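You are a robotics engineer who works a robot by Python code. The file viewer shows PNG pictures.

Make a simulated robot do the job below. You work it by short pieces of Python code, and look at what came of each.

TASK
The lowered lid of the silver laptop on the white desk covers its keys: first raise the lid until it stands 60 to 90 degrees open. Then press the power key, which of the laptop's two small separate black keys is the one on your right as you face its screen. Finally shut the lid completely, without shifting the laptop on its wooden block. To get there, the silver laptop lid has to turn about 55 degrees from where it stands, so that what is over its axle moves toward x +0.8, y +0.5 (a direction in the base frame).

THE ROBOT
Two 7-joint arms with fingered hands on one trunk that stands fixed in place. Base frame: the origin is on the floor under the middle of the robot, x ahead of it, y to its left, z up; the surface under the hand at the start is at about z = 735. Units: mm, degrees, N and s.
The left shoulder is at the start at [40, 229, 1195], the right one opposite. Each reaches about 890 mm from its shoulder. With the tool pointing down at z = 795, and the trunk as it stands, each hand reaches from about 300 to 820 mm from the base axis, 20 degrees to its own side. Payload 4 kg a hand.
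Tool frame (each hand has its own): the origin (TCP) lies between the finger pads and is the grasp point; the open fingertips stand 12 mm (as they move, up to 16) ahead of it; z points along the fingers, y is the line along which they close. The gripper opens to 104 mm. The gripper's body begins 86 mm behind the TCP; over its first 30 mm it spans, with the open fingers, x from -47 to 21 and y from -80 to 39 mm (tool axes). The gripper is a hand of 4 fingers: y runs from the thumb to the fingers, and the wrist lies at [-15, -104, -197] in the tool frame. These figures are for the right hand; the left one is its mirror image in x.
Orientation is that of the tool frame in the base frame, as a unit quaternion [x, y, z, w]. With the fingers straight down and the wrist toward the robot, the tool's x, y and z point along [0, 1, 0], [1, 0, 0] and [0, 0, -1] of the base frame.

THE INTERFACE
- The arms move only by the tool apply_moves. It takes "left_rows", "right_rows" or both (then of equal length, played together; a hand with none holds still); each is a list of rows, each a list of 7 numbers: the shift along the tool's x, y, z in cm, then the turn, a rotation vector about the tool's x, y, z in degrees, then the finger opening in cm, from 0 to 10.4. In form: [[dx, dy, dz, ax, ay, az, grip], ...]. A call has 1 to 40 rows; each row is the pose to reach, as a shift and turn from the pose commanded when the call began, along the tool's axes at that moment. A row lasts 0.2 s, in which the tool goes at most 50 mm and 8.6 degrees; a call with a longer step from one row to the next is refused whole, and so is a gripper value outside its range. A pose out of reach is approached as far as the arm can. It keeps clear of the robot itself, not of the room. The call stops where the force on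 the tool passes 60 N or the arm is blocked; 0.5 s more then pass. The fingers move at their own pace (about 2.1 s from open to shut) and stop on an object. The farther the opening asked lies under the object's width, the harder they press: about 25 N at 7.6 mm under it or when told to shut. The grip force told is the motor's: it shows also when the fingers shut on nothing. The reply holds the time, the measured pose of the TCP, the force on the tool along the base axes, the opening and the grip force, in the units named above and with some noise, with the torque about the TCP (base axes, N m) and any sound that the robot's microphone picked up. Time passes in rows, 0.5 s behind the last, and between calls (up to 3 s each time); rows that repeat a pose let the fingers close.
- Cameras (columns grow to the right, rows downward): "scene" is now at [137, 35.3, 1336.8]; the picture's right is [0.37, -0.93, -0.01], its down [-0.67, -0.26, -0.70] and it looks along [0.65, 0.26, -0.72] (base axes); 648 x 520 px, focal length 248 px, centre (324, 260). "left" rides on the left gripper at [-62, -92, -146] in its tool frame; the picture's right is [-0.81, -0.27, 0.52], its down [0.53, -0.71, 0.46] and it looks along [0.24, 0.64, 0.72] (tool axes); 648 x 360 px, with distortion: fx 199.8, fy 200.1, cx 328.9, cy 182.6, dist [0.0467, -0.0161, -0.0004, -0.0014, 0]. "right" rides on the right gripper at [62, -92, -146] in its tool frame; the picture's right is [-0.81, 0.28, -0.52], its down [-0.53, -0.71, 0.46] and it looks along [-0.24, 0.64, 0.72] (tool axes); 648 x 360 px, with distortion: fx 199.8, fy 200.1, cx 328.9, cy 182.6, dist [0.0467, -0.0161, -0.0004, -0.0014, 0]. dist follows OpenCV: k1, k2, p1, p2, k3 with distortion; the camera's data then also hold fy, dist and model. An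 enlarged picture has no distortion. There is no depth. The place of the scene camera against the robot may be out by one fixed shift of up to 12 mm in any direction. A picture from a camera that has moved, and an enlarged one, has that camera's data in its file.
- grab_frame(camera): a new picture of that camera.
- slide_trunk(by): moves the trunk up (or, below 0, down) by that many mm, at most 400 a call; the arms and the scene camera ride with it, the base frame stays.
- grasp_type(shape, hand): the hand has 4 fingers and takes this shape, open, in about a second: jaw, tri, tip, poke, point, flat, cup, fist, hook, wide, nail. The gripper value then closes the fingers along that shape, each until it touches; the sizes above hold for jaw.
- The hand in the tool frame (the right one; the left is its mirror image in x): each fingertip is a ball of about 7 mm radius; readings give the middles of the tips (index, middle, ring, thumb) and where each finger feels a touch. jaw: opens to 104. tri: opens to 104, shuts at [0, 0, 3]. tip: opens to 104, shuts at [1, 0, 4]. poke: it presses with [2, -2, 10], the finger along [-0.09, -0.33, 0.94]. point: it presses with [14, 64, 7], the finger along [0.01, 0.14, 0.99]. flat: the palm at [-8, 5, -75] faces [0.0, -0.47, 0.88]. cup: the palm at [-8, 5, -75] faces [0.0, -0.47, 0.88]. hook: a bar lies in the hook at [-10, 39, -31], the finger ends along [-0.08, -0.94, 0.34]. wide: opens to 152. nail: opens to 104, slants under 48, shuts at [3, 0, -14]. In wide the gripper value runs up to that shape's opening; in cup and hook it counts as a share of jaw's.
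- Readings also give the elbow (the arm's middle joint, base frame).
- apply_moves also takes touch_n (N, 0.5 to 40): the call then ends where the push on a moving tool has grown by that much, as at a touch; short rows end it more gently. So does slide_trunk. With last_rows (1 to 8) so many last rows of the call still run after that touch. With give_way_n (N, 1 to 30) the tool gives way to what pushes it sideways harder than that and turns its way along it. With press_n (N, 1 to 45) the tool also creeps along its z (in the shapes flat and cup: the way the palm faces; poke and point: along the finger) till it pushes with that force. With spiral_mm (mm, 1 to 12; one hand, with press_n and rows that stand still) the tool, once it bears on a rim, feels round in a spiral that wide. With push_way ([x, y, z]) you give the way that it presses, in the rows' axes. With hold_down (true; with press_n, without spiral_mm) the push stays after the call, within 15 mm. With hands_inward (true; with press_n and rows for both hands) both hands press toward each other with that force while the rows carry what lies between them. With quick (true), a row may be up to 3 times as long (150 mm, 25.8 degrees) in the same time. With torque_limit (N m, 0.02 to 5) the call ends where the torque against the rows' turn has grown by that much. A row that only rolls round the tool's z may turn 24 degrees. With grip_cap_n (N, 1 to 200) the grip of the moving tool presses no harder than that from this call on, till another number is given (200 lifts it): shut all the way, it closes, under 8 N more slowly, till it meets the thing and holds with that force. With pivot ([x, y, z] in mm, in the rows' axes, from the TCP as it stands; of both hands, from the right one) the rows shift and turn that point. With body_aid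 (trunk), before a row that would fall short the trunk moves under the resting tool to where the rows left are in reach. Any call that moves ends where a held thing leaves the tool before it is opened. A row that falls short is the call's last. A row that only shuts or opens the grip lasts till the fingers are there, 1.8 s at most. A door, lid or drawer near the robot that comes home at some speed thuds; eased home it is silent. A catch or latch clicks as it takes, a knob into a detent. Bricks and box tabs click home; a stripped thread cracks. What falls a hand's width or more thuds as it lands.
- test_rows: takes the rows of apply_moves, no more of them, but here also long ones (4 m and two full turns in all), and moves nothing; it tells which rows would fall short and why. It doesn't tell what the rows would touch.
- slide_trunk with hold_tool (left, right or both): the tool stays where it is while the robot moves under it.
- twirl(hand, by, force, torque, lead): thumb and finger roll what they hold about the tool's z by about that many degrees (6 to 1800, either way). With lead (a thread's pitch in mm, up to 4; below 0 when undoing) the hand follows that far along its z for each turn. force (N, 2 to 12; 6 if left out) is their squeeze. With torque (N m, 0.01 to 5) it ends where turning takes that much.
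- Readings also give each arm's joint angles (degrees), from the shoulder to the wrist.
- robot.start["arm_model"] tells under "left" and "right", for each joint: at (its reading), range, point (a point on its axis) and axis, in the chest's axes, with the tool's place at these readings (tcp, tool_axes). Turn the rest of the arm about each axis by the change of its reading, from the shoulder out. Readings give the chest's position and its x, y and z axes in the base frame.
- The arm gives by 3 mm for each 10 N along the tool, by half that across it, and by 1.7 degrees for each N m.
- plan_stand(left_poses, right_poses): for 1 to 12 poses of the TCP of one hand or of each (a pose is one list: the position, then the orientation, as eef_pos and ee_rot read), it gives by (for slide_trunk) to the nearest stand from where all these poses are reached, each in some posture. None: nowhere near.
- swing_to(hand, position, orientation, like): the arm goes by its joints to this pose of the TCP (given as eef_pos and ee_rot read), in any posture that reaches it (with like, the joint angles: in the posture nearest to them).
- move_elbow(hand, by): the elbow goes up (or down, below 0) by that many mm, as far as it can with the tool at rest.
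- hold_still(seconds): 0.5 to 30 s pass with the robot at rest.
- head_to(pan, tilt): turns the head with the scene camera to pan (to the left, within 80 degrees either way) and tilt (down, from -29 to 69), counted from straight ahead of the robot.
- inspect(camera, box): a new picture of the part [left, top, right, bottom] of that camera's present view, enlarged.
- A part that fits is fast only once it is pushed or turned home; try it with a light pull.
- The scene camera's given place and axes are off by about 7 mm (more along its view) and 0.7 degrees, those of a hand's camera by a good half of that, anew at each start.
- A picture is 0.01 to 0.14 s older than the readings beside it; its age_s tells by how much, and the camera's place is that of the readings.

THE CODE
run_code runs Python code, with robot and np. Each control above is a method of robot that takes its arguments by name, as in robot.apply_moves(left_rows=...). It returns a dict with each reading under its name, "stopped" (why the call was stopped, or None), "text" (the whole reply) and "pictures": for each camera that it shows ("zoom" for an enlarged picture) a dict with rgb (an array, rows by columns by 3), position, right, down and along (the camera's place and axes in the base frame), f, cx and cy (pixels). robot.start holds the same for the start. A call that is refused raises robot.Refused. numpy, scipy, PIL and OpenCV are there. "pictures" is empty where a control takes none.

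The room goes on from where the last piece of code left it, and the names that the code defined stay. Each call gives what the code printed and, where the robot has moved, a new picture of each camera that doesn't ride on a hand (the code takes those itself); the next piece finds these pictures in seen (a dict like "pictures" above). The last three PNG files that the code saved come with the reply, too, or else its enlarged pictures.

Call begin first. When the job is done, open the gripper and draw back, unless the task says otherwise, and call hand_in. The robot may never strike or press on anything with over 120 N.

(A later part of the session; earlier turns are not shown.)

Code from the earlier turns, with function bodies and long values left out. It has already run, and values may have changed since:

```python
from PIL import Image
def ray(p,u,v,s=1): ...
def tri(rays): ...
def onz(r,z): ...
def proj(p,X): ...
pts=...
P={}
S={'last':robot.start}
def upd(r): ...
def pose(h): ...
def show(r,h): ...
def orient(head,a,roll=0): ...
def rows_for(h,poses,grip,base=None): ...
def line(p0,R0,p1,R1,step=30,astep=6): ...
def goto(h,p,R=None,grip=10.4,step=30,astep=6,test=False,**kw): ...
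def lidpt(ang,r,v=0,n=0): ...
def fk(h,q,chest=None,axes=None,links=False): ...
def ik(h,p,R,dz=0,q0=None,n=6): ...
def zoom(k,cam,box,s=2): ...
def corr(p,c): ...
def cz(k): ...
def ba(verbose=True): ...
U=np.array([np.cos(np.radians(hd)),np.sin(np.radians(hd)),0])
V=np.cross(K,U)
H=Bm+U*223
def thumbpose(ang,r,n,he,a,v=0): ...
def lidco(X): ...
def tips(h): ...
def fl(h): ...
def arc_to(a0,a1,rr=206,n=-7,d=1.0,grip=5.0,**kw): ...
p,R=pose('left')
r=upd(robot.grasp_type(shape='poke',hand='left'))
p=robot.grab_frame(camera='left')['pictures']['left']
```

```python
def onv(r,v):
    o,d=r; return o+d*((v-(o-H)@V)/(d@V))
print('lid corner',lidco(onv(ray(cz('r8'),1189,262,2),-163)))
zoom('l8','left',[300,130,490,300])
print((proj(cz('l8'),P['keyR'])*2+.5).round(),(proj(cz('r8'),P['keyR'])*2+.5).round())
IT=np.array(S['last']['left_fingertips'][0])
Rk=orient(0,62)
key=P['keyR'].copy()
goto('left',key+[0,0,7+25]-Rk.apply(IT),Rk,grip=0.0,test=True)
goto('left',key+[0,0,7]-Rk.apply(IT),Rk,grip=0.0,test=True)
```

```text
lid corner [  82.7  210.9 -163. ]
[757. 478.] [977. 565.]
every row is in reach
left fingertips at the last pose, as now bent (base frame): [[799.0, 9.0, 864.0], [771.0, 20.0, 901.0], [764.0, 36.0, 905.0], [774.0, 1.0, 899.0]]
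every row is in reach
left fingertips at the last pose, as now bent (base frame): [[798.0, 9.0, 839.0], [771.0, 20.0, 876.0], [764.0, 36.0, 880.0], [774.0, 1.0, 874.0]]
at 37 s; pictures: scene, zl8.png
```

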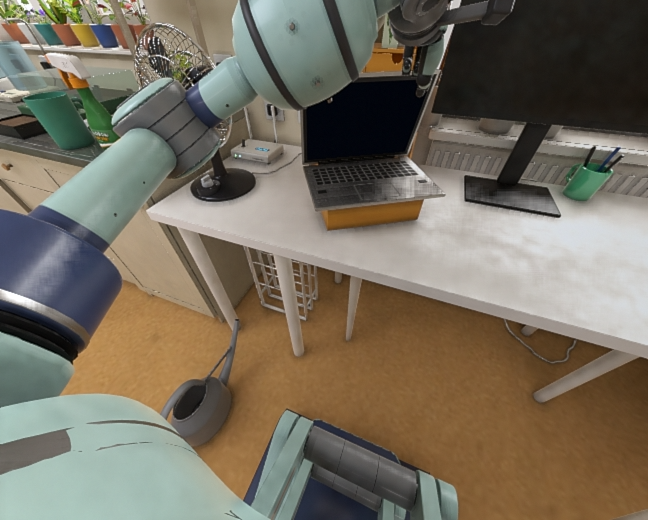

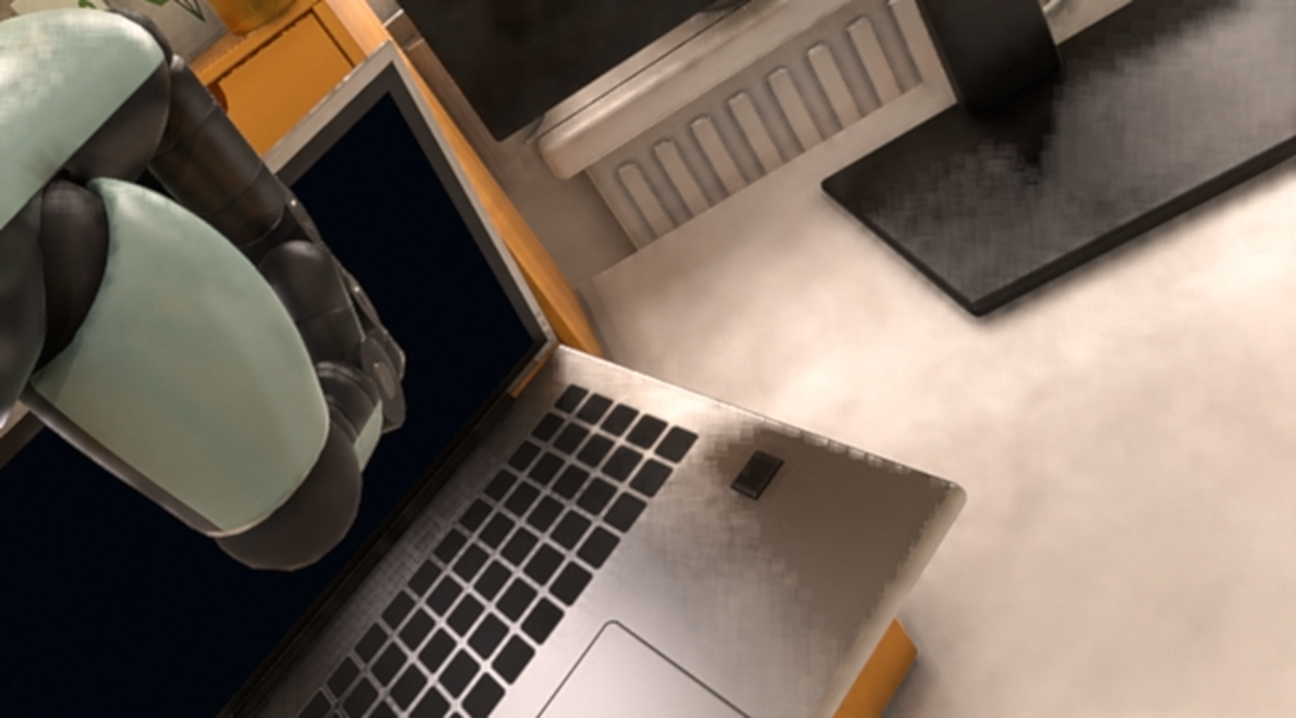

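```python
pts['keyR'].update({'l8':(757,474),'r8':(975,567),'l3':(650,387),'l4':(709,325),'r3':(982,522)})
pts['keyL'].update({'r8':(520,320)})
pts['padFR'].update({'l3':(513,522),'l4':(546,484),'r3':(751,490)})
pts['padFL'].update({'l3':(233,675),'l4':(168,692),'r4':(502,362)})
pts['lidFR'].update({'l3':(637,142),'l4':(700,4),'r3':(1057,486)})
pts['blkFL'].update({'r3':(329,410)});pts['blkFR'].update({'r3':(895,675)})
pts['topR']={'l8':(391,42),'r8':(1189,260)}
pts.pop('lidBR',None);
ba()
print('lid corner',lidco(P['topR']))
key=P['keyR'].copy()
goto('left',key+[0,0,7+25]-Rk.apply(IT),Rk,grip=0.0,step=15)
print(tips('left')[0])
zoom('l9','left',[320,170,450,280])
zoom('r9','right',[180,90,290,170])
```

```text
{'scene': array([ 9.18, -3.9 ,  0.63,  0.37,  0.33,  0.52]), 'left': array([ 3.48,  0.47, -5.5 ,  0.19, -0.01, -0.02]), 'right': array([ 2.03, -0.66,  3.68,  0.3 , -0.35,  0.27])} rms 0.5914129603654573
lidFL [595.8 229.5 916.4] [1.0, 1.2, 0.4, 0.4, 0.8, 0.8]
lidFR [770.9 -46.2 913.9] [0.6, 1.5, 1.1, 1.2, 0.3, 0.6, 0.7, 0.1]
lidBL [774.9 341.9 839.5] [0.4, 1.5, 1.0, 0.5, 0.6, 0.6]
baseFL [584.3 221.4 830.1] [1.0, 0.7, 0.2, 0.8, 0.4, 0.2]
baseFR [758.3 -52.7 828.4] [0.4, 1.2, 0.7, 0.3, 0.3, 1.0]
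padFL [654.9 131.8 830.5] [0.1, 0.5, 0.6, 0.2, 0.6, 0.5, 0.6, 0.6, 0.3]
padFR [707.3  48.6 830.3] [0.2, 0.4, 0.9, 0.4, 1.1, 0.5, 0.7, 0.8, 0.2]
blkFL [625.6 207.4 739.2] [0.4, 0.6, 0.4, 0.3, 0.4]
blkFR [763.3  -9.7 736.7] [0.4, 0.4, 0.2, 0.5, 0.5]
drawBL [972.9 404.2 740.7] [0.7, 0.5, 0.7, 0.7, 1.0]
keyL [656.2 234.  832.8] [0.5, 0.3, 0.1, 0.3]
keyR [798.9   6.2 831.7] [0.7, 0.2, 0.2, 1.0, 0.9, 0.4, 0.8, 0.8]
topR [ 904.    36.9 1050.2] [0.2, 0.2]
lidFL lidFR 326.6 -57.6 -0.4
lidBL lidBR 328.3 -56.5 -1.4
baseFL baseFR 324.7 -57.6 -0.3
keyL keyR 268.8 -58.0 -0.2
lidFL lidBL 225.0 32.1 -20.0
lidFR lidBR 232.8 31.7 -20.8
baseFL lidBL 225.8 32.3 2.4
lid corner [  76.3  223.6 -167.5]
t 40.3 stop None pos [794.2, 8.3, 864.6] F [0.9, 0.2, 0.3] T [-0.02, 0.0, 0.0] open 0.1 j [80.6, 9.0, -74.5, 63.7, 19.7, -60.5, 63.9] elb [381.2, 252.8, 961.8]
   > left joints allow a turn about the tool's z of: [70.0, -50.0]
[795.00624864   5.10327611 862.19564571]
at 40 s; pictures: scene, zl9.png, zr9.png
```

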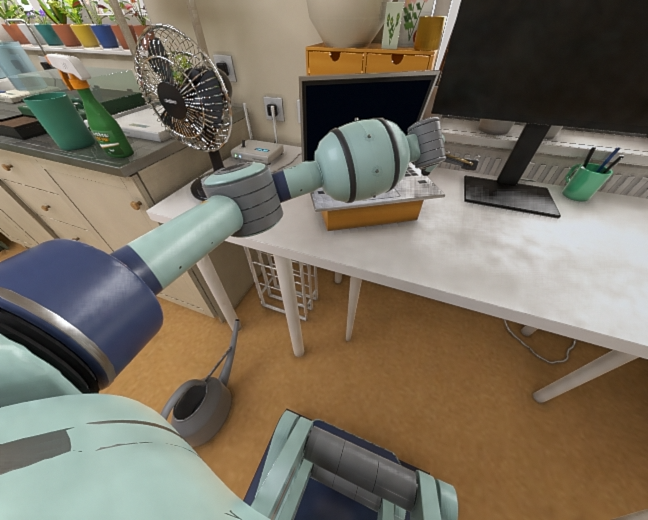

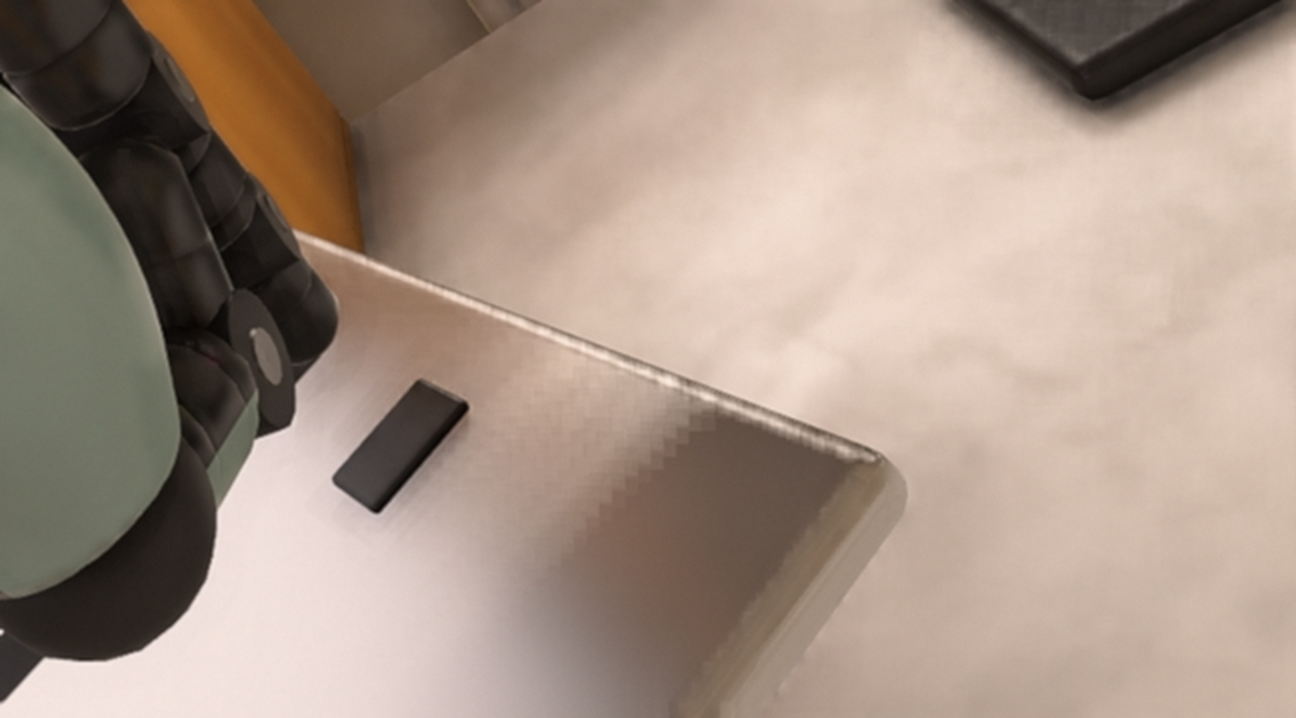

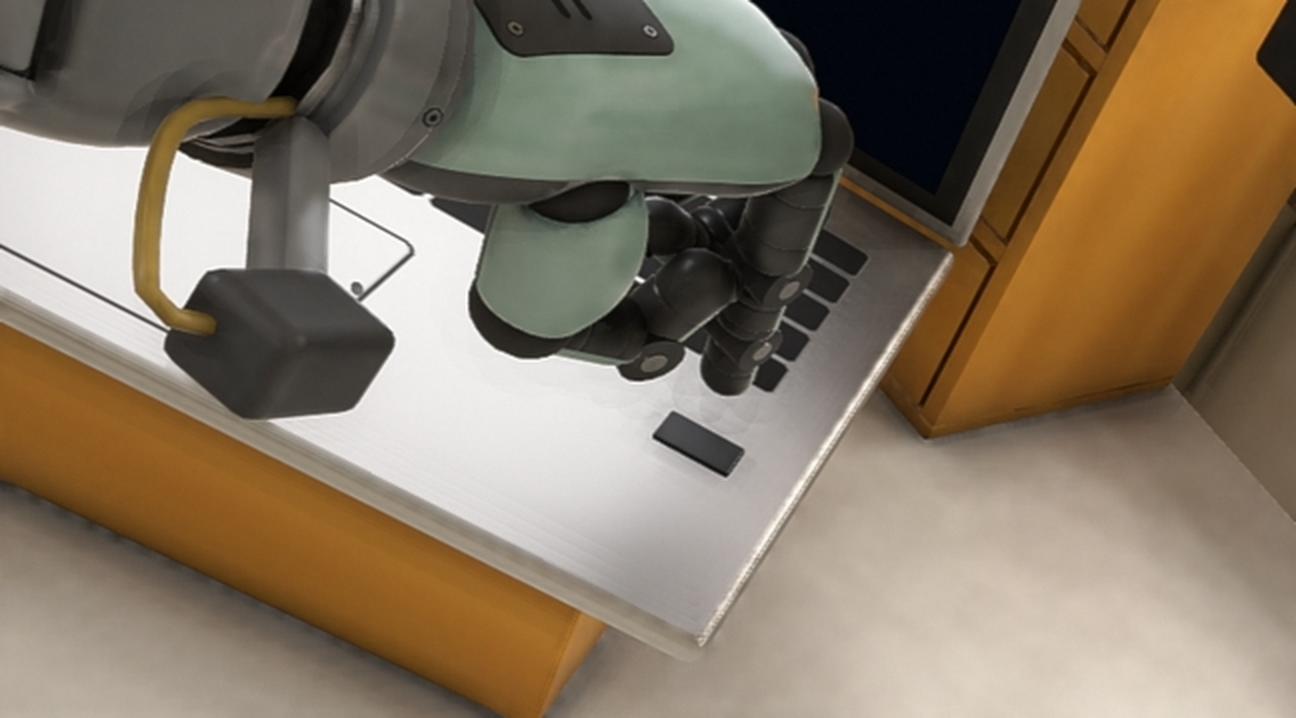

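```python
k9,e=tri([ray(cz('l9'),400,445,2),ray(cz('r9'),699,442,2)]);print(k9,e)
t9,e=tri([ray(cz('l9'),299,322,2),ray(cz('r9'),728,367,2)]);print(t9,e)
print('pred tip',(proj(cz('l9'),tips('left')[0])*2+.5).round(),(proj(cz('r9'),tips('left')[0])*2+.5).round())
for uv in [(420,379),(469,404),(376,511),(332,481)]: X=onz(ray(cz('l9'),*uv,2),k9[2]);print(((X-k9)@U).round(1),((X-k9)@V).round(1))
r=upd(robot.hold_still(seconds=0.5));show(r,'left');print(tips('left')[0])
goto('left',k9+[0,0,7+6]-Rk.apply(IT),Rk,grip=0.0,step=3,touch_n=2)
print(tips('left')[0])
zoom('l10','left',[320,170,450,280])
zoom('r10','right',[210,115,270,160])
```

```text
[801.54616594   8.13776889 828.24774498] [0.1, 0.1]
[800.42293832   7.48262022 857.22180324] [0.7, 0.7]
pred tip [288. 311.] [722. 365.]
7.6 -11.1
-6.6 -11.0
-6.4 10.4
7.2 10.6
t 40.8 stop None pos [793.2, 7.4, 864.7] F [0.7, -1.2, -0.4] T [-0.01, -0.02, 0.0] open 0.1 j [80.6, 9.0, -74.5, 63.8, 19.7, -60.5, 64.0] elb [381.2, 252.8, 961.8]
   > left_mean force: [0.25, 0.18, 0.2]
   > right_mean force: [0.3, -0.51, -0.23]
[794.00407409   4.1961401  862.30443188]
t 42.9 stop None pos [796.9, 10.6, 844.2] F [0.9, 0.9, 0.2] T [-0.03, -0.01, -0.02] open 0.1 j [78.7, 9.1, -74.8, 63.0, 17.3, -58.6, 65.1] elb [380.7, 254.5, 950.8]
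   > left joints allow a turn about the tool's z of: [40.0, -50.0]
[797.70707182   7.40238674 841.79710497]
at 43 s; pictures: scene, zl10.png, zr10.png
```

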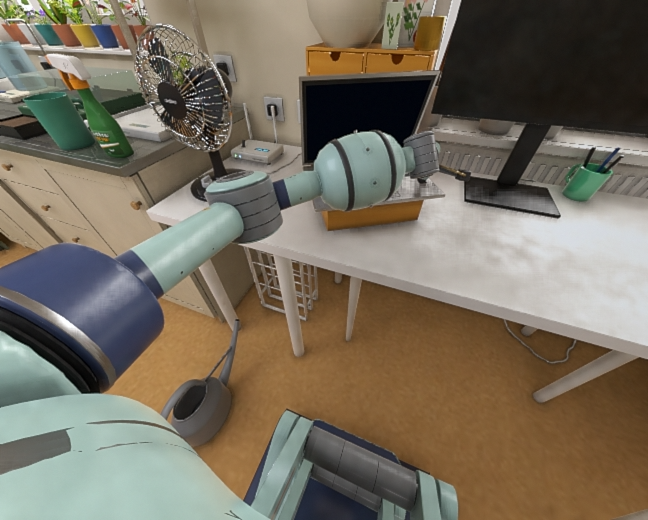

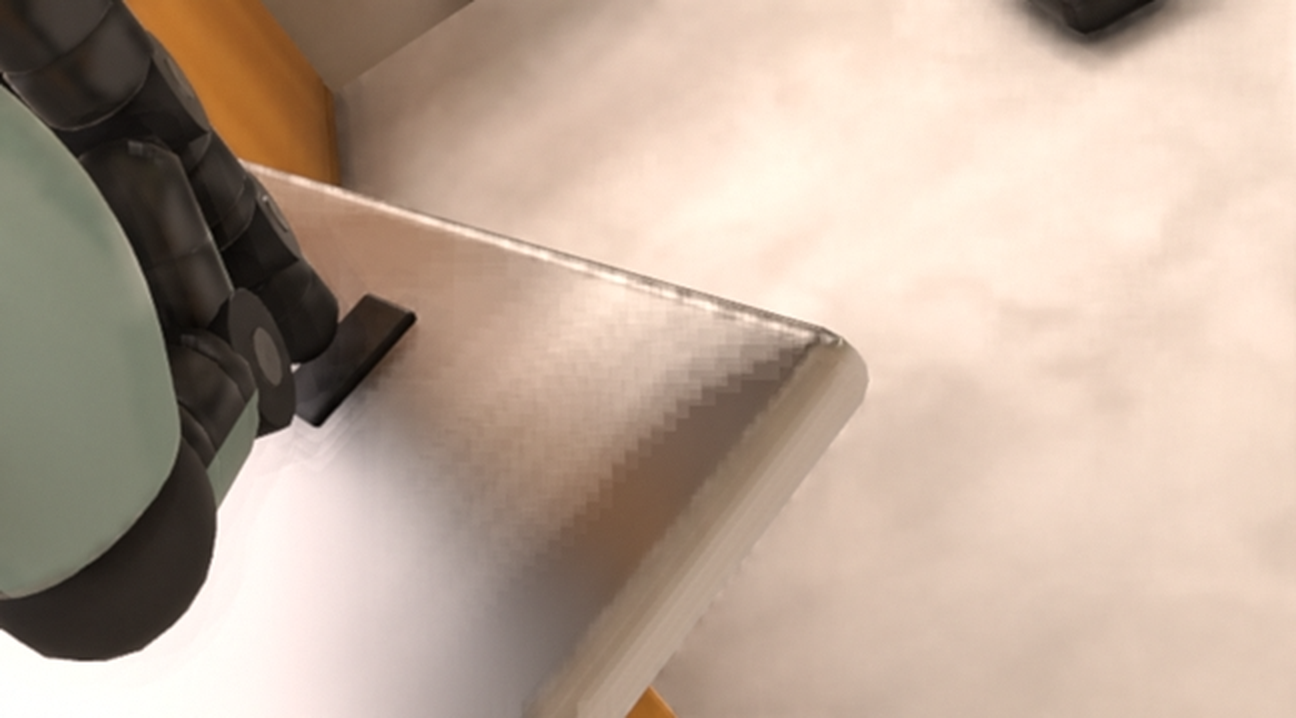

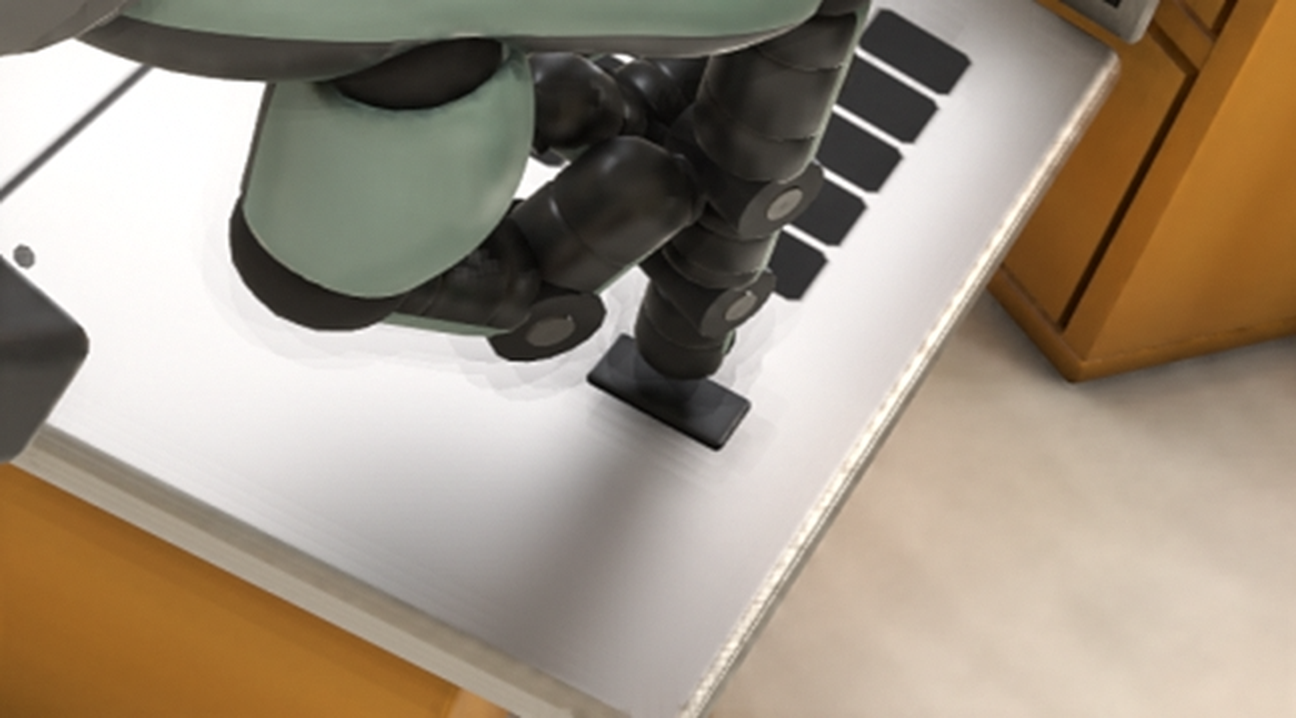

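```python
k10,e=tri([ray(cz('l10'),341,360,2),ray(cz('r10'),670,389,2)]);print(k10,e)
t10,e=tri([ray(cz('l10'),299,322,2),ray(cz('r10'),684,335,2)]);print(t10,e)
off=k10-t10;print('offset u,v,z',off@U,off@V,off[2])
assert abs(off@U)<4.5 and abs(off@V)<6
p,R=pose('left')
rows=rows_for('left',[(p+[0,0,-d],R) for d in np.arange(0.5,13.1,0.5)],0.0)
r=upd(robot.apply_moves(left_rows=rows,touch_n=5));show(r,'left');print(tips('left')[0])
zoom('l11','left',[320,170,450,280])
zoom('r11','right',[210,115,270,160])
p,R=pose('left')
goto('left',p+[0,0,25],R,grip=0.0,step=5)
zoom('r12','right',[30,0,330,180])
```

```text
[800.01369872   6.61684928 830.42095885] [0.3, 0.3]
[801.09271068   8.58878792 839.22428529] [0.4, 0.4]
offset u,v,z -1.9676574922555772 -1.086799341568903 -8.803326435873714
t 47.4 stop stopped in row 20 (left hand): the force on the tool changed by as much as was asked; the commanded pose now lies on the row's line, as far along as the tool got pos [797.6, 10.3, 838.1] F [0.7, -0.9, 3.0] T [0.03, -0.02, -0.01] open 0.1 j [78.0, 9.0, -74.7, 62.9, 16.6, -58.4, 65.5] elb [380.9, 254.3, 946.6]
   > left_touch: [[-2.3, -2.2, 8.0], -, -, -]
   > left joints allow a turn about the tool's z of: [40.0, -50.0]
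   > heard: click
   > stopped in row 20 (left hand): the force on the tool changed by as much as was asked; the commanded pose now lies on the row's line, as far along as the tool got
[800.28796178   7.99185391 836.02459087]
t 48.9 stop None pos [795.8, 9.8, 863.8] F [-0.2, -0.8, 0.5] T [0.02, 0.03, 0.02] open 0.1 j [79.8, 9.1, -73.4, 63.6, 18.4, -60.1, 63.4] elb [381.5, 254.4, 957.4]
   > left joints allow a turn about the tool's z of: [70.0, -50.0]
at 49 s; pictures: scene, zl11.png, zr11.png, zr12.png
```

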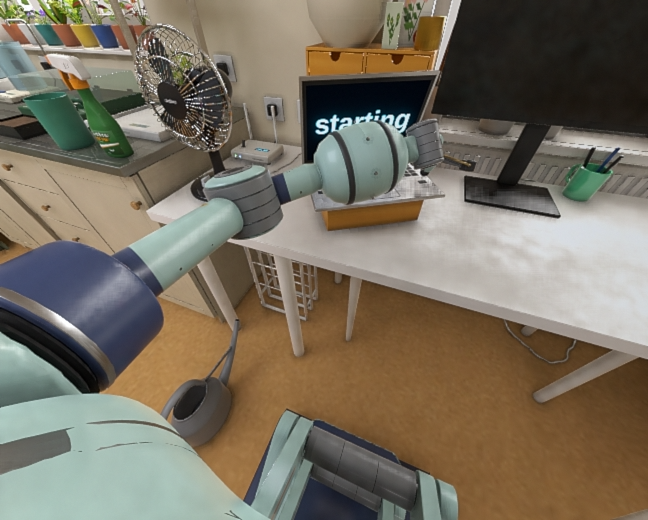

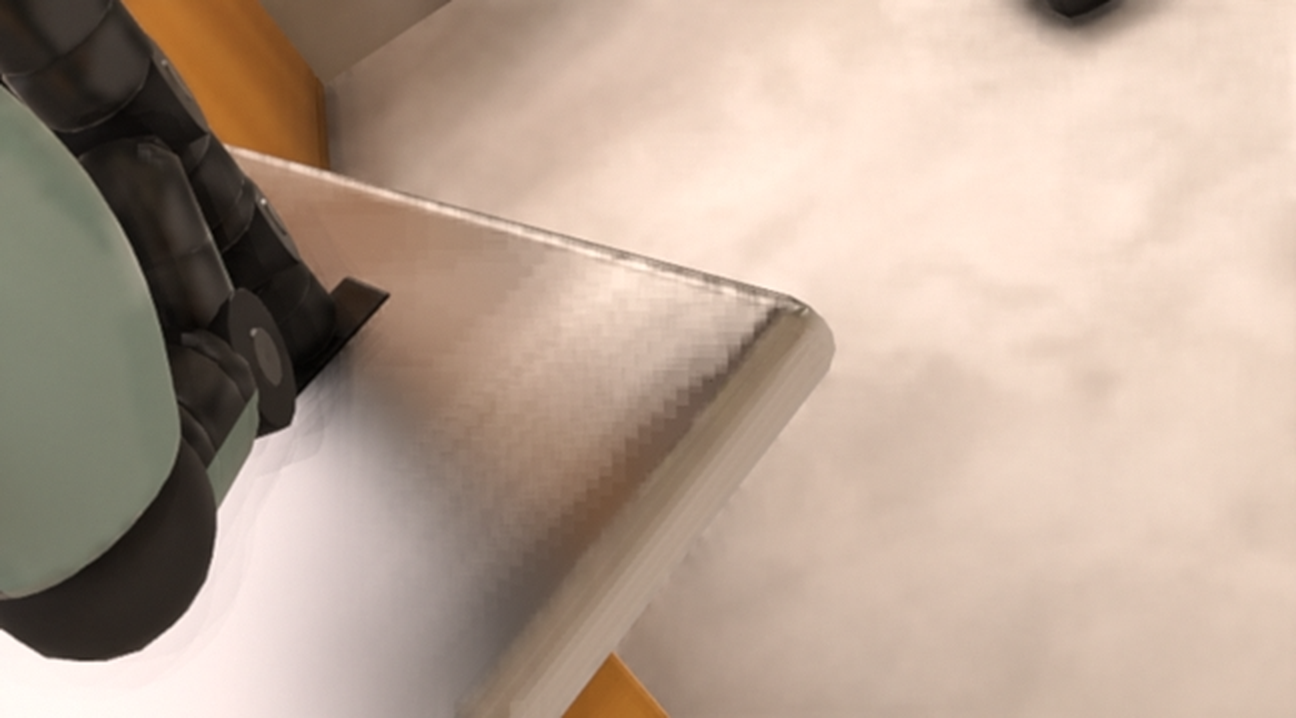

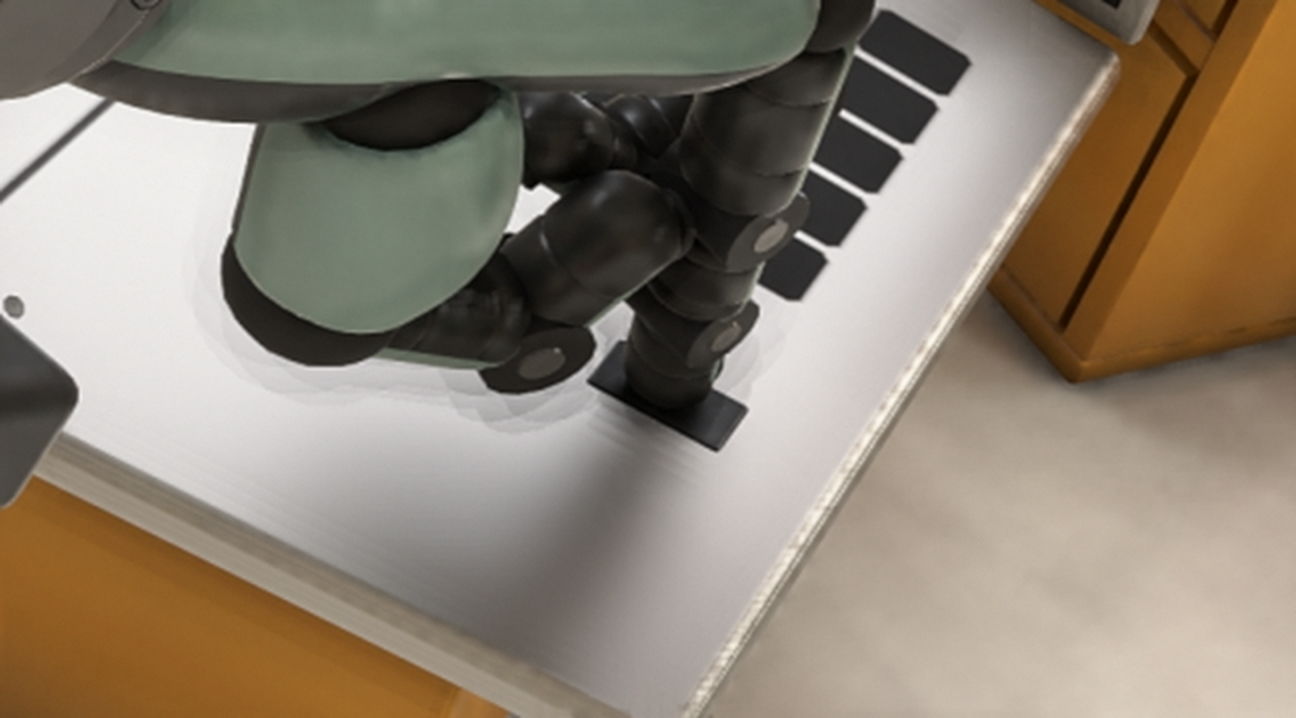

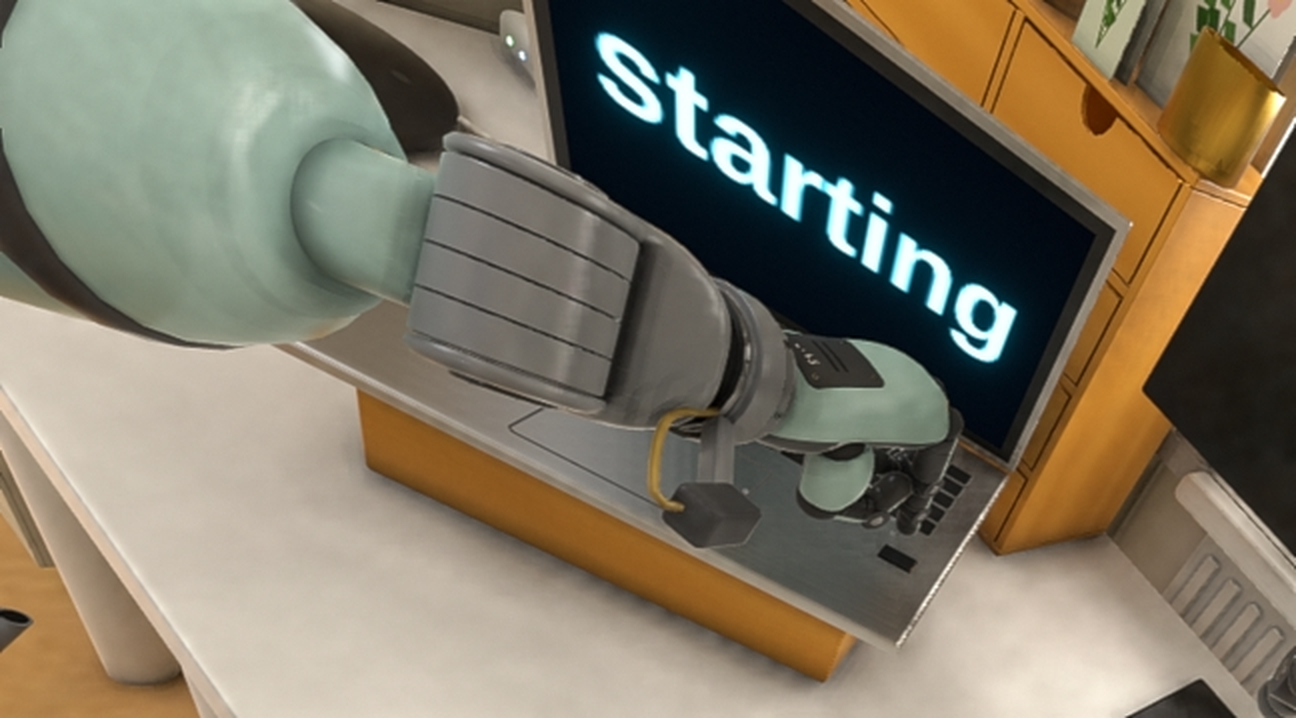

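```python
goto('left',[690,50,1000],orient(5,62),grip=0.0,step=20)
r=upd(robot.grasp_type(shape='jaw',hand='left'));show(r,'left')
goto('left',[690,90,1130],orient(18,56),grip=6.0,step=15)
print(S['last']['left_fingertips'])
IX=np.array(S['last']['left_fingertips'][0])
def ipose(ang,r,n,v=-5):
    R=orient(22-(76-ang)*0.1,57-(76-ang)*0.25); return lidpt(ang,r,v,n)-R.apply(IX),R
path=[ipose(76,280,25),ipose(76,206,25)]+[ipose(an,206,13) for an in np.arange(76,20,-5)]
print(robot.test_rows(left_rows=rows_for('left',path,6.0))['text'])
zoom('r13','right',[30,0,330,180])
```

```text
t 51.1 stop None pos [690.0, 50.7, 998.7] F [0.8, 0.2, 0.0] T [0.02, 0.01, 0.02] open 0.1 j [88.0, 19.7, -66.9, 93.2, 25.9, -89.0, 64.7] elb [375.2, 318.3, 1009.0]
   > left joints allow a turn about the tool's z of: [130.0, -100.0]
t 52.0 stop None pos [689.7, 50.5, 998.2] F [0.1, -0.8, -0.7] T [0.0, 0.0, 0.02] open 94.8 j [88.0, 19.7, -66.9, 93.1, 25.9, -89.0, 64.8] elb [373.8, 318.7, 1008.8]
t 54.7 stop None pos [689.4, 91.1, 1131.6] F [0.8, 0.1, 0.3] T [-0.03, -0.04, 0.01] open 59.1 j [101.6, 16.1, -65.3, 83.7, 25.5, -99.1, 63.2] elb [370.2, 299.2, 1089.7]
   > left joints allow a turn about the tool's z of: [120.0, -70.0]
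[[-5.8, 36.4, 4.5], [10.1, 36.6, 4.5], [26.8, 37.8, 0.3], [-0.8, -37.8, 2.1]]
every row is in reach
left fingertips at the last pose, as now bent (base frame): [[705.0, 101.0, 918.0], [700.0, 118.0, 918.0], [693.0, 132.0, 921.0], [653.0, 92.0, 864.0]]
at 55 s; pictures: scene, zr13.png
```

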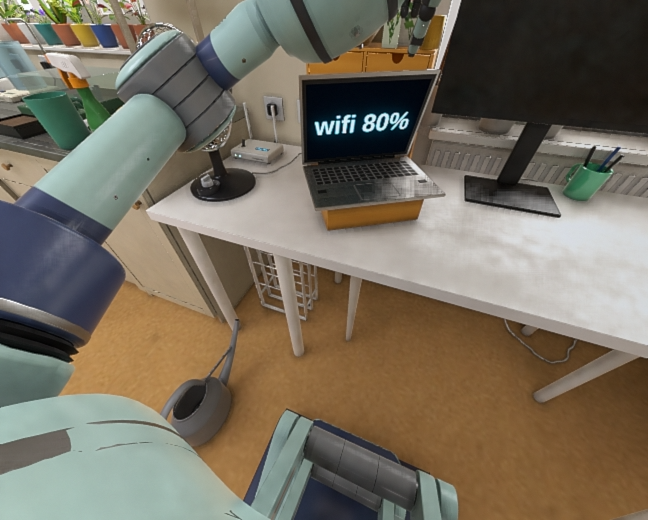

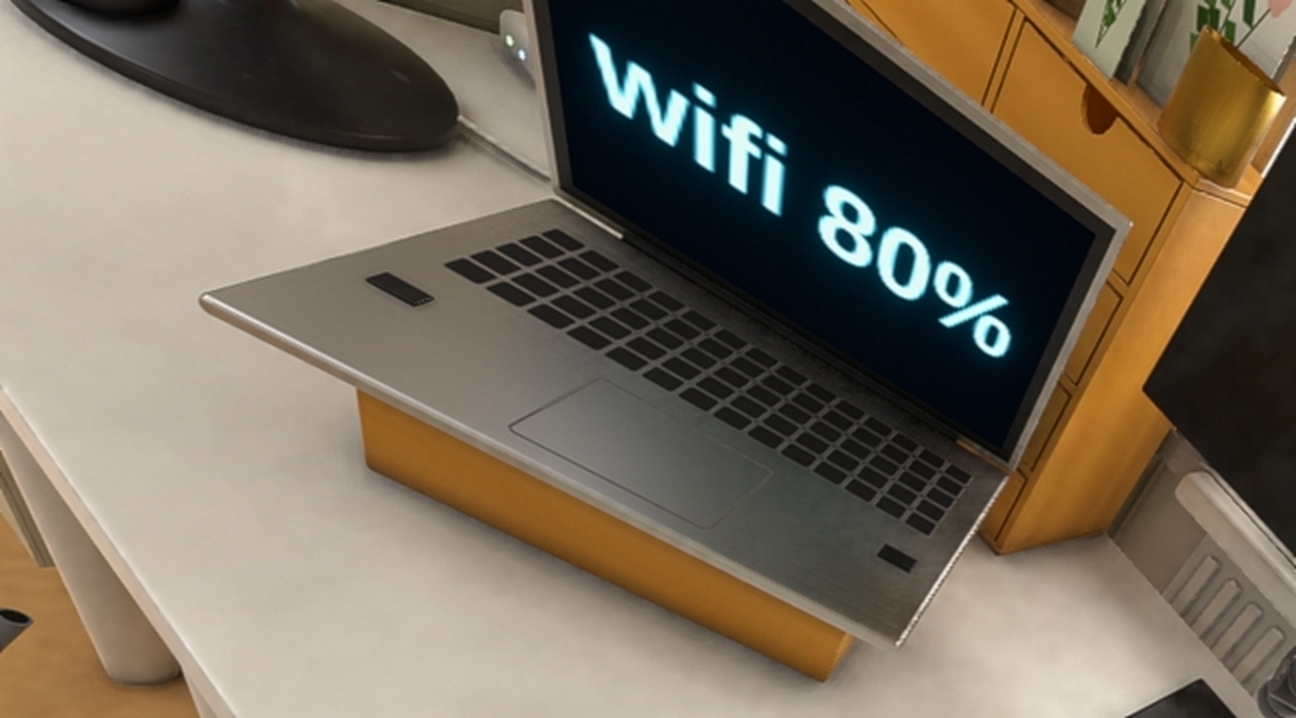

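```python
goto('left',*ipose(76,285,26),grip=6.0,step=15)
goto('left',*ipose(76,206,26),grip=6.0,step=5,touch_n=2)
print([lidco(t) for t in tips('left')])
if S['last']['stopped'] is None:
    goto('left',*ipose(76,206,4),grip=6.0,step=1.5,touch_n=1.5)
    print([lidco(t) for t in tips('left')],fl('left'))
zoom('r14','right',[30,0,330,180])
p=robot.grab_frame(camera='left')['pictures']['left'];Image.fromarray(p['rgb']).save('left.png')
```

```text
t 57.0 stop None pos [792.2, 171.9, 1097.8] F [0.1, 0.6, 0.2] T [0.0, 0.0, -0.02] open 59.1 j [99.6, 15.9, -67.0, 61.4, 23.1, -80.6, 57.3] elb [370.8, 296.4, 1072.7]
   > left joints allow a turn about the tool's z of: [80.0, -40.0]
t 60.6 stop None pos [808.1, 181.9, 1023.6] F [-0.4, -0.1, 0.2] T [0.02, 0.0, 0.02] open 59.1 j [93.4, 18.6, -69.9, 64.1, 20.2, -76.3, 62.6] elb [376.0, 313.4, 1036.2]
   > left joints allow a turn about the tool's z of: [80.0, -40.0]
[array([ 83.1, 208.2,  -5.4]), array([ 84. , 208. ,  10.2]), array([ 84.6, 211.9,  26.8]), array([ 62.8, 189.1,  11.1])]
t 63.9 stop stopped in row 14 (left hand): the force on the tool changed by as much as was asked; the commanded pose now lies on the row's line, as far along as the tool got pos [794.7, 173.8, 1019.9] F [0.4, 0.3, 0.8] T [-0.02, -0.01, 0.02] open 59.7 j [92.5, 19.3, -69.8, 68.6, 19.3, -80.0, 64.4] elb [375.2, 314.1, 1028.6]
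   > left_touch: [[-8.6, 36.9, -16.3], -, -, -]
   > left joints allow a turn about the tool's z of: [90.0, -50.0]
   > stopped in row 14 (left hand): the force on the tool changed by as much as was asked; the commanded pose now lies on the row's line, as far along as the tool got
[array([ 79.1, 207.6,  -5.6]), array([ 79.5, 206.5,  10.9]), array([ 80.2, 210.4,  27.5]), array([ 58.2, 193.6,  11.2])] [0.5 0.  0.8]
at 64 s; pictures: scene, zr14.png, left.png
```

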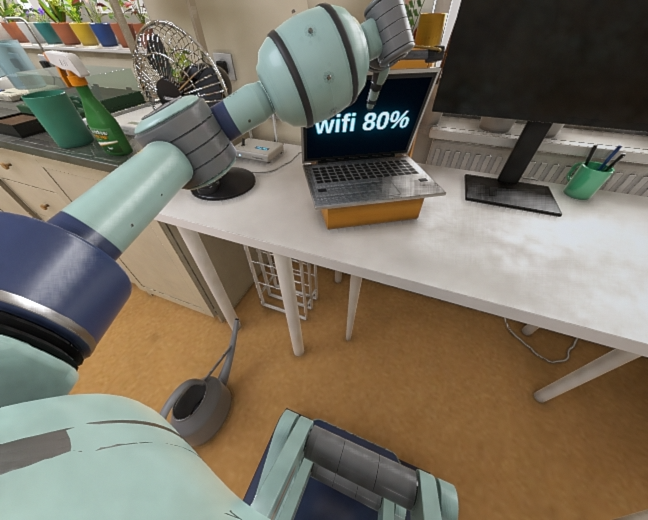

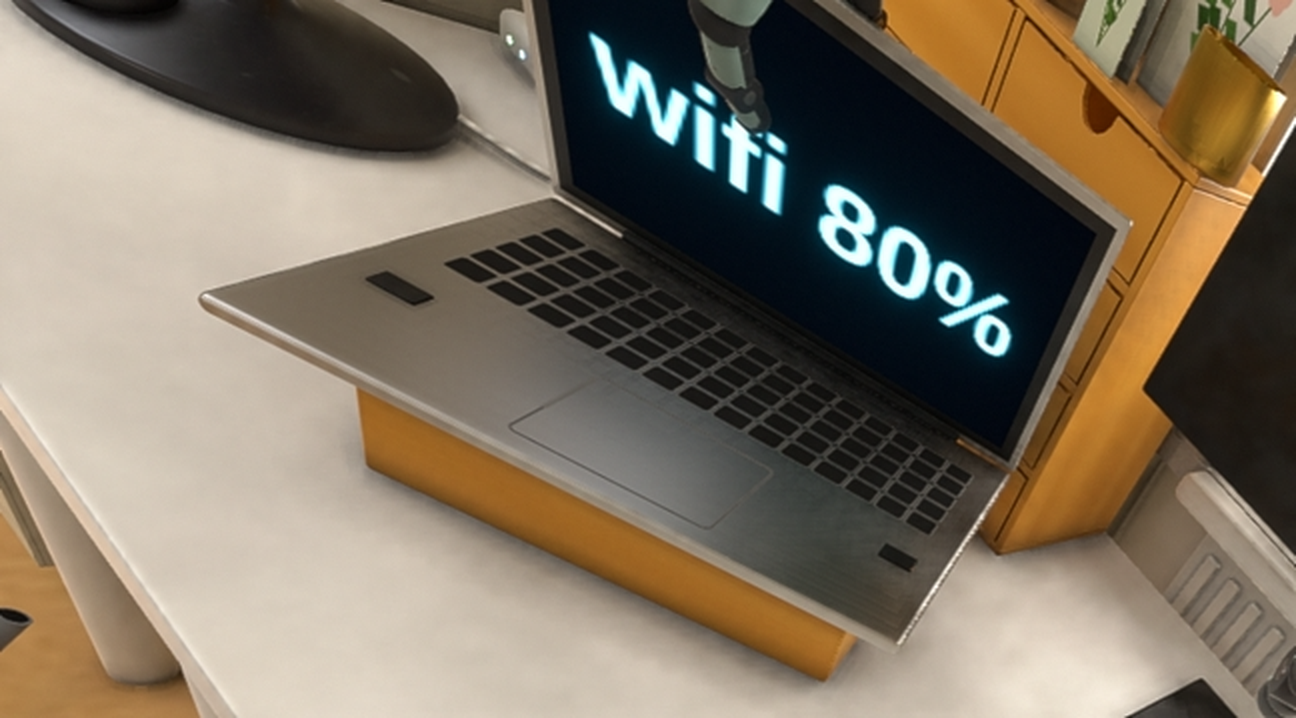

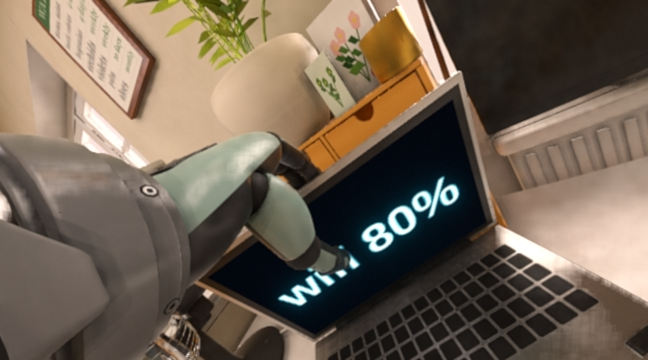

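```python
def close_to(a0,a1,rr=206,n=13,d=1.0,**kw):
    N=int(np.ceil(abs(a1-a0)/d))
    arc=[ipose(an,rr,n) for an in np.linspace(a0,a1,N+1)[1:]]
    r=upd(robot.apply_moves(left_rows=rows_for('left',arc,6.0),**kw)); show(r,'left')
    print('index',lidco(tips('left')[0]),'F(u,v,z)',fl('left'))
    return r
r=close_to(76,68,touch_n=6)
if r['stopped'] is None: r=close_to(68,50,touch_n=5)
zoom('r15','right',[50,30,290,180])
```

```text
t 65.9 stop None pos [774.1, 160.9, 1010.3] F [0.9, 0.3, -0.4] T [-0.02, -0.01, 0.0] open 59.5 j [90.4, 21.6, -70.0, 77.0, 16.9, -83.1, 67.5] elb [371.5, 328.5, 1013.1]
   > left_touch: [[-7.2, 31.9, 1.8], -, -, -]
   > left joints allow a turn about the tool's z of: [110.0, -60.0]
index [ 71.5 205.3  -5.6] F(u,v,z) [ 0.9 -0.2 -0.4]
t 70.4 stop None pos [725.6, 131.8, 978.4] F [0.9, 0.8, 1.1] T [-0.01, -0.04, 0.0] open 59.3 j [87.0, 25.1, -73.8, 92.7, 11.1, -89.3, 74.9] elb [363.8, 347.2, 990.0]
   > left_touch: [[-7.0, 30.9, 3.4], -, -, -]
   > left joints allow a turn about the tool's z of: [150.0, -100.0]
index [ 53.2 206.7  -5. ] F(u,v,z) [1.2 0.2 1.1]
at 70 s; pictures: scene, zr15.png
```

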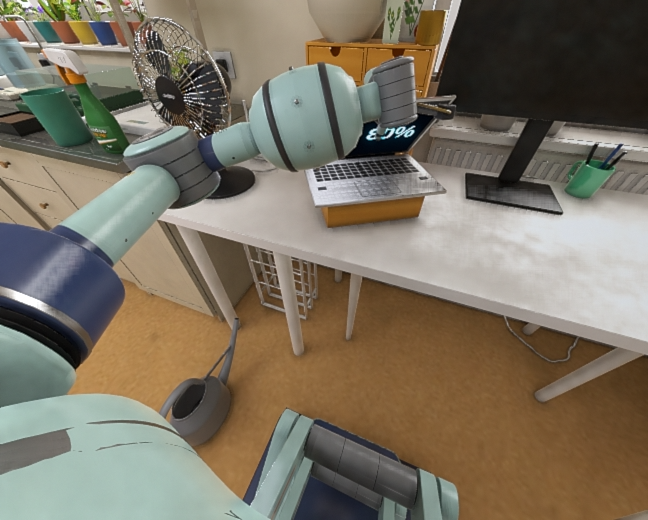

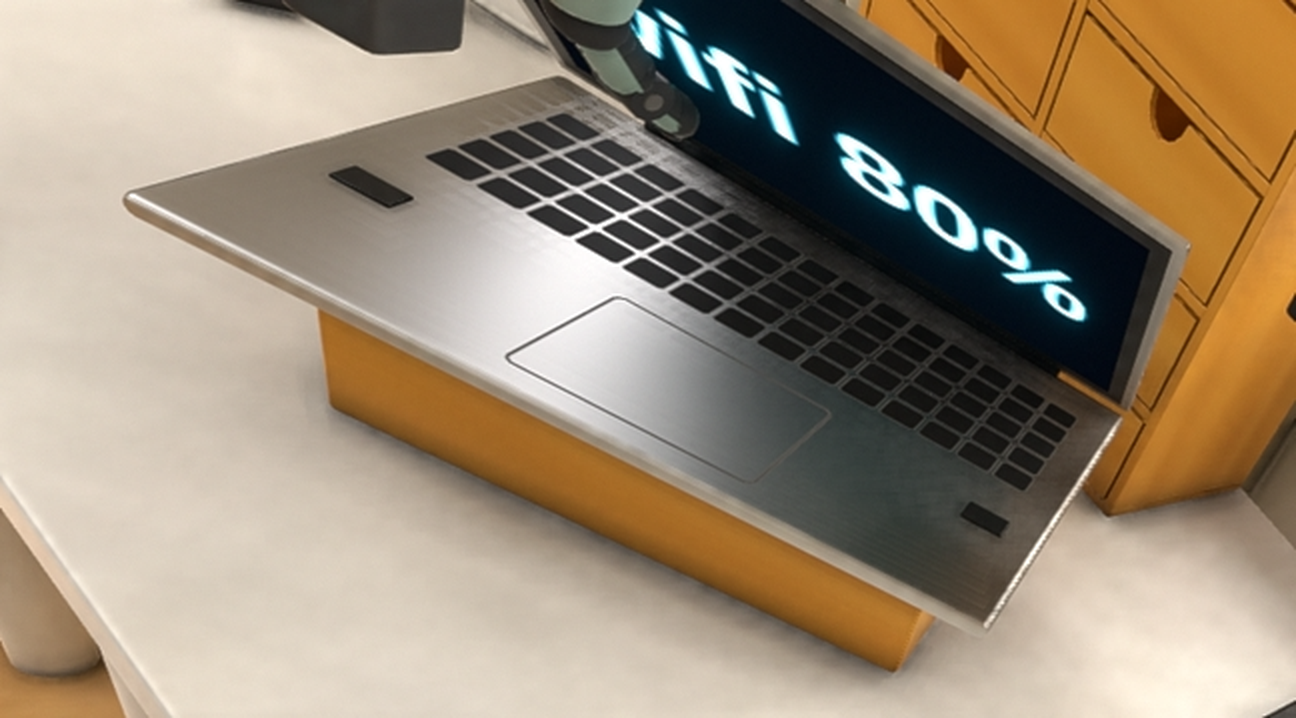

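```python
r=close_to(50,28,touch_n=5)
goto('left',*ipose(28,208,22),grip=6.0,step=3)
goto('left',*ipose(28,275,30),grip=6.0,step=10)
print([lidco(t) for t in tips('left')])
p,R=pose('left')
goto('left',p+[0,0,70],orient(15,55),grip=6.0,step=15)
r=upd(robot.grasp_type(shape='poke',hand='left'));show(r,'left');print(r['left_fingertips'])
zoom('r16','right',[30,0,330,180])
```

```text
t 75.3 stop None pos [683.6, 105.0, 919.3] F [-0.2, 0.4, 0.8] T [0.01, 0.02, 0.0] open 59.1 j [80.7, 26.0, -79.6, 103.7, 0.1, -94.6, 82.2] elb [357.4, 354.7, 948.0]
   > left_touch: [[-7.8, 30.5, 5.4], -, -, -]
   > left joints allow a turn about the tool's z of: [250.0, -100.0]
index [ 31.7 207.7  -5.8] F(u,v,z) [0.  0.4 0.8]
t 76.4 stop None pos [687.5, 108.1, 928.2] F [0.2, 0.2, -0.6] T [0.02, 0.02, -0.01] open 59.3 j [81.2, 26.1, -78.7, 103.2, 0.8, -94.0, 81.7] elb [360.0, 354.9, 951.6]
   > left joints allow a turn about the tool's z of: [240.0, -100.0]
t 78.2 stop None pos [637.2, 75.9, 963.8] F [0.5, 0.3, 0.1] T [0.02, 0.0, 0.0] open 59.3 j [83.9, 22.7, -77.1, 110.4, 2.4, -105.0, 80.2] elb [366.9, 333.2, 969.7]
   > left joints allow a turn about the tool's z of: [260.0, -20.0]
[array([ 33.7, 277.4,  -4.1]), array([ 34.1, 273.8,  10.7]), array([ 35. , 274. ,  27.4]), array([ 20. , 299.8,  14. ])]
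t 79.6 stop None pos [636.0, 75.3, 1036.0] F [0.1, -0.4, 0.0] T [0.01, 0.02, 0.0] open 59.3 j [90.5, 20.3, -66.4, 104.1, 19.0, -106.2, 70.5] elb [371.7, 322.9, 1018.1]
   > left joints allow a turn about the tool's z of: [220.0, -20.0]
t 81.2 stop None pos [635.8, 75.5, 1035.8] F [0.4, 0.1, -0.1] T [-0.04, 0.01, -0.01] open 0.0 j [90.5, 20.4, -66.4, 104.3, 18.8, -106.3, 70.6] elb [373.7, 322.7, 1020.5]
[[-2.1, 4.9, 5.5], [9.7, -2.9, -41.7], [25.4, -6.8, -51.9], [-11.3, 0.3, -37.4]]
at 81 s; pictures: scene, zr16.png
```

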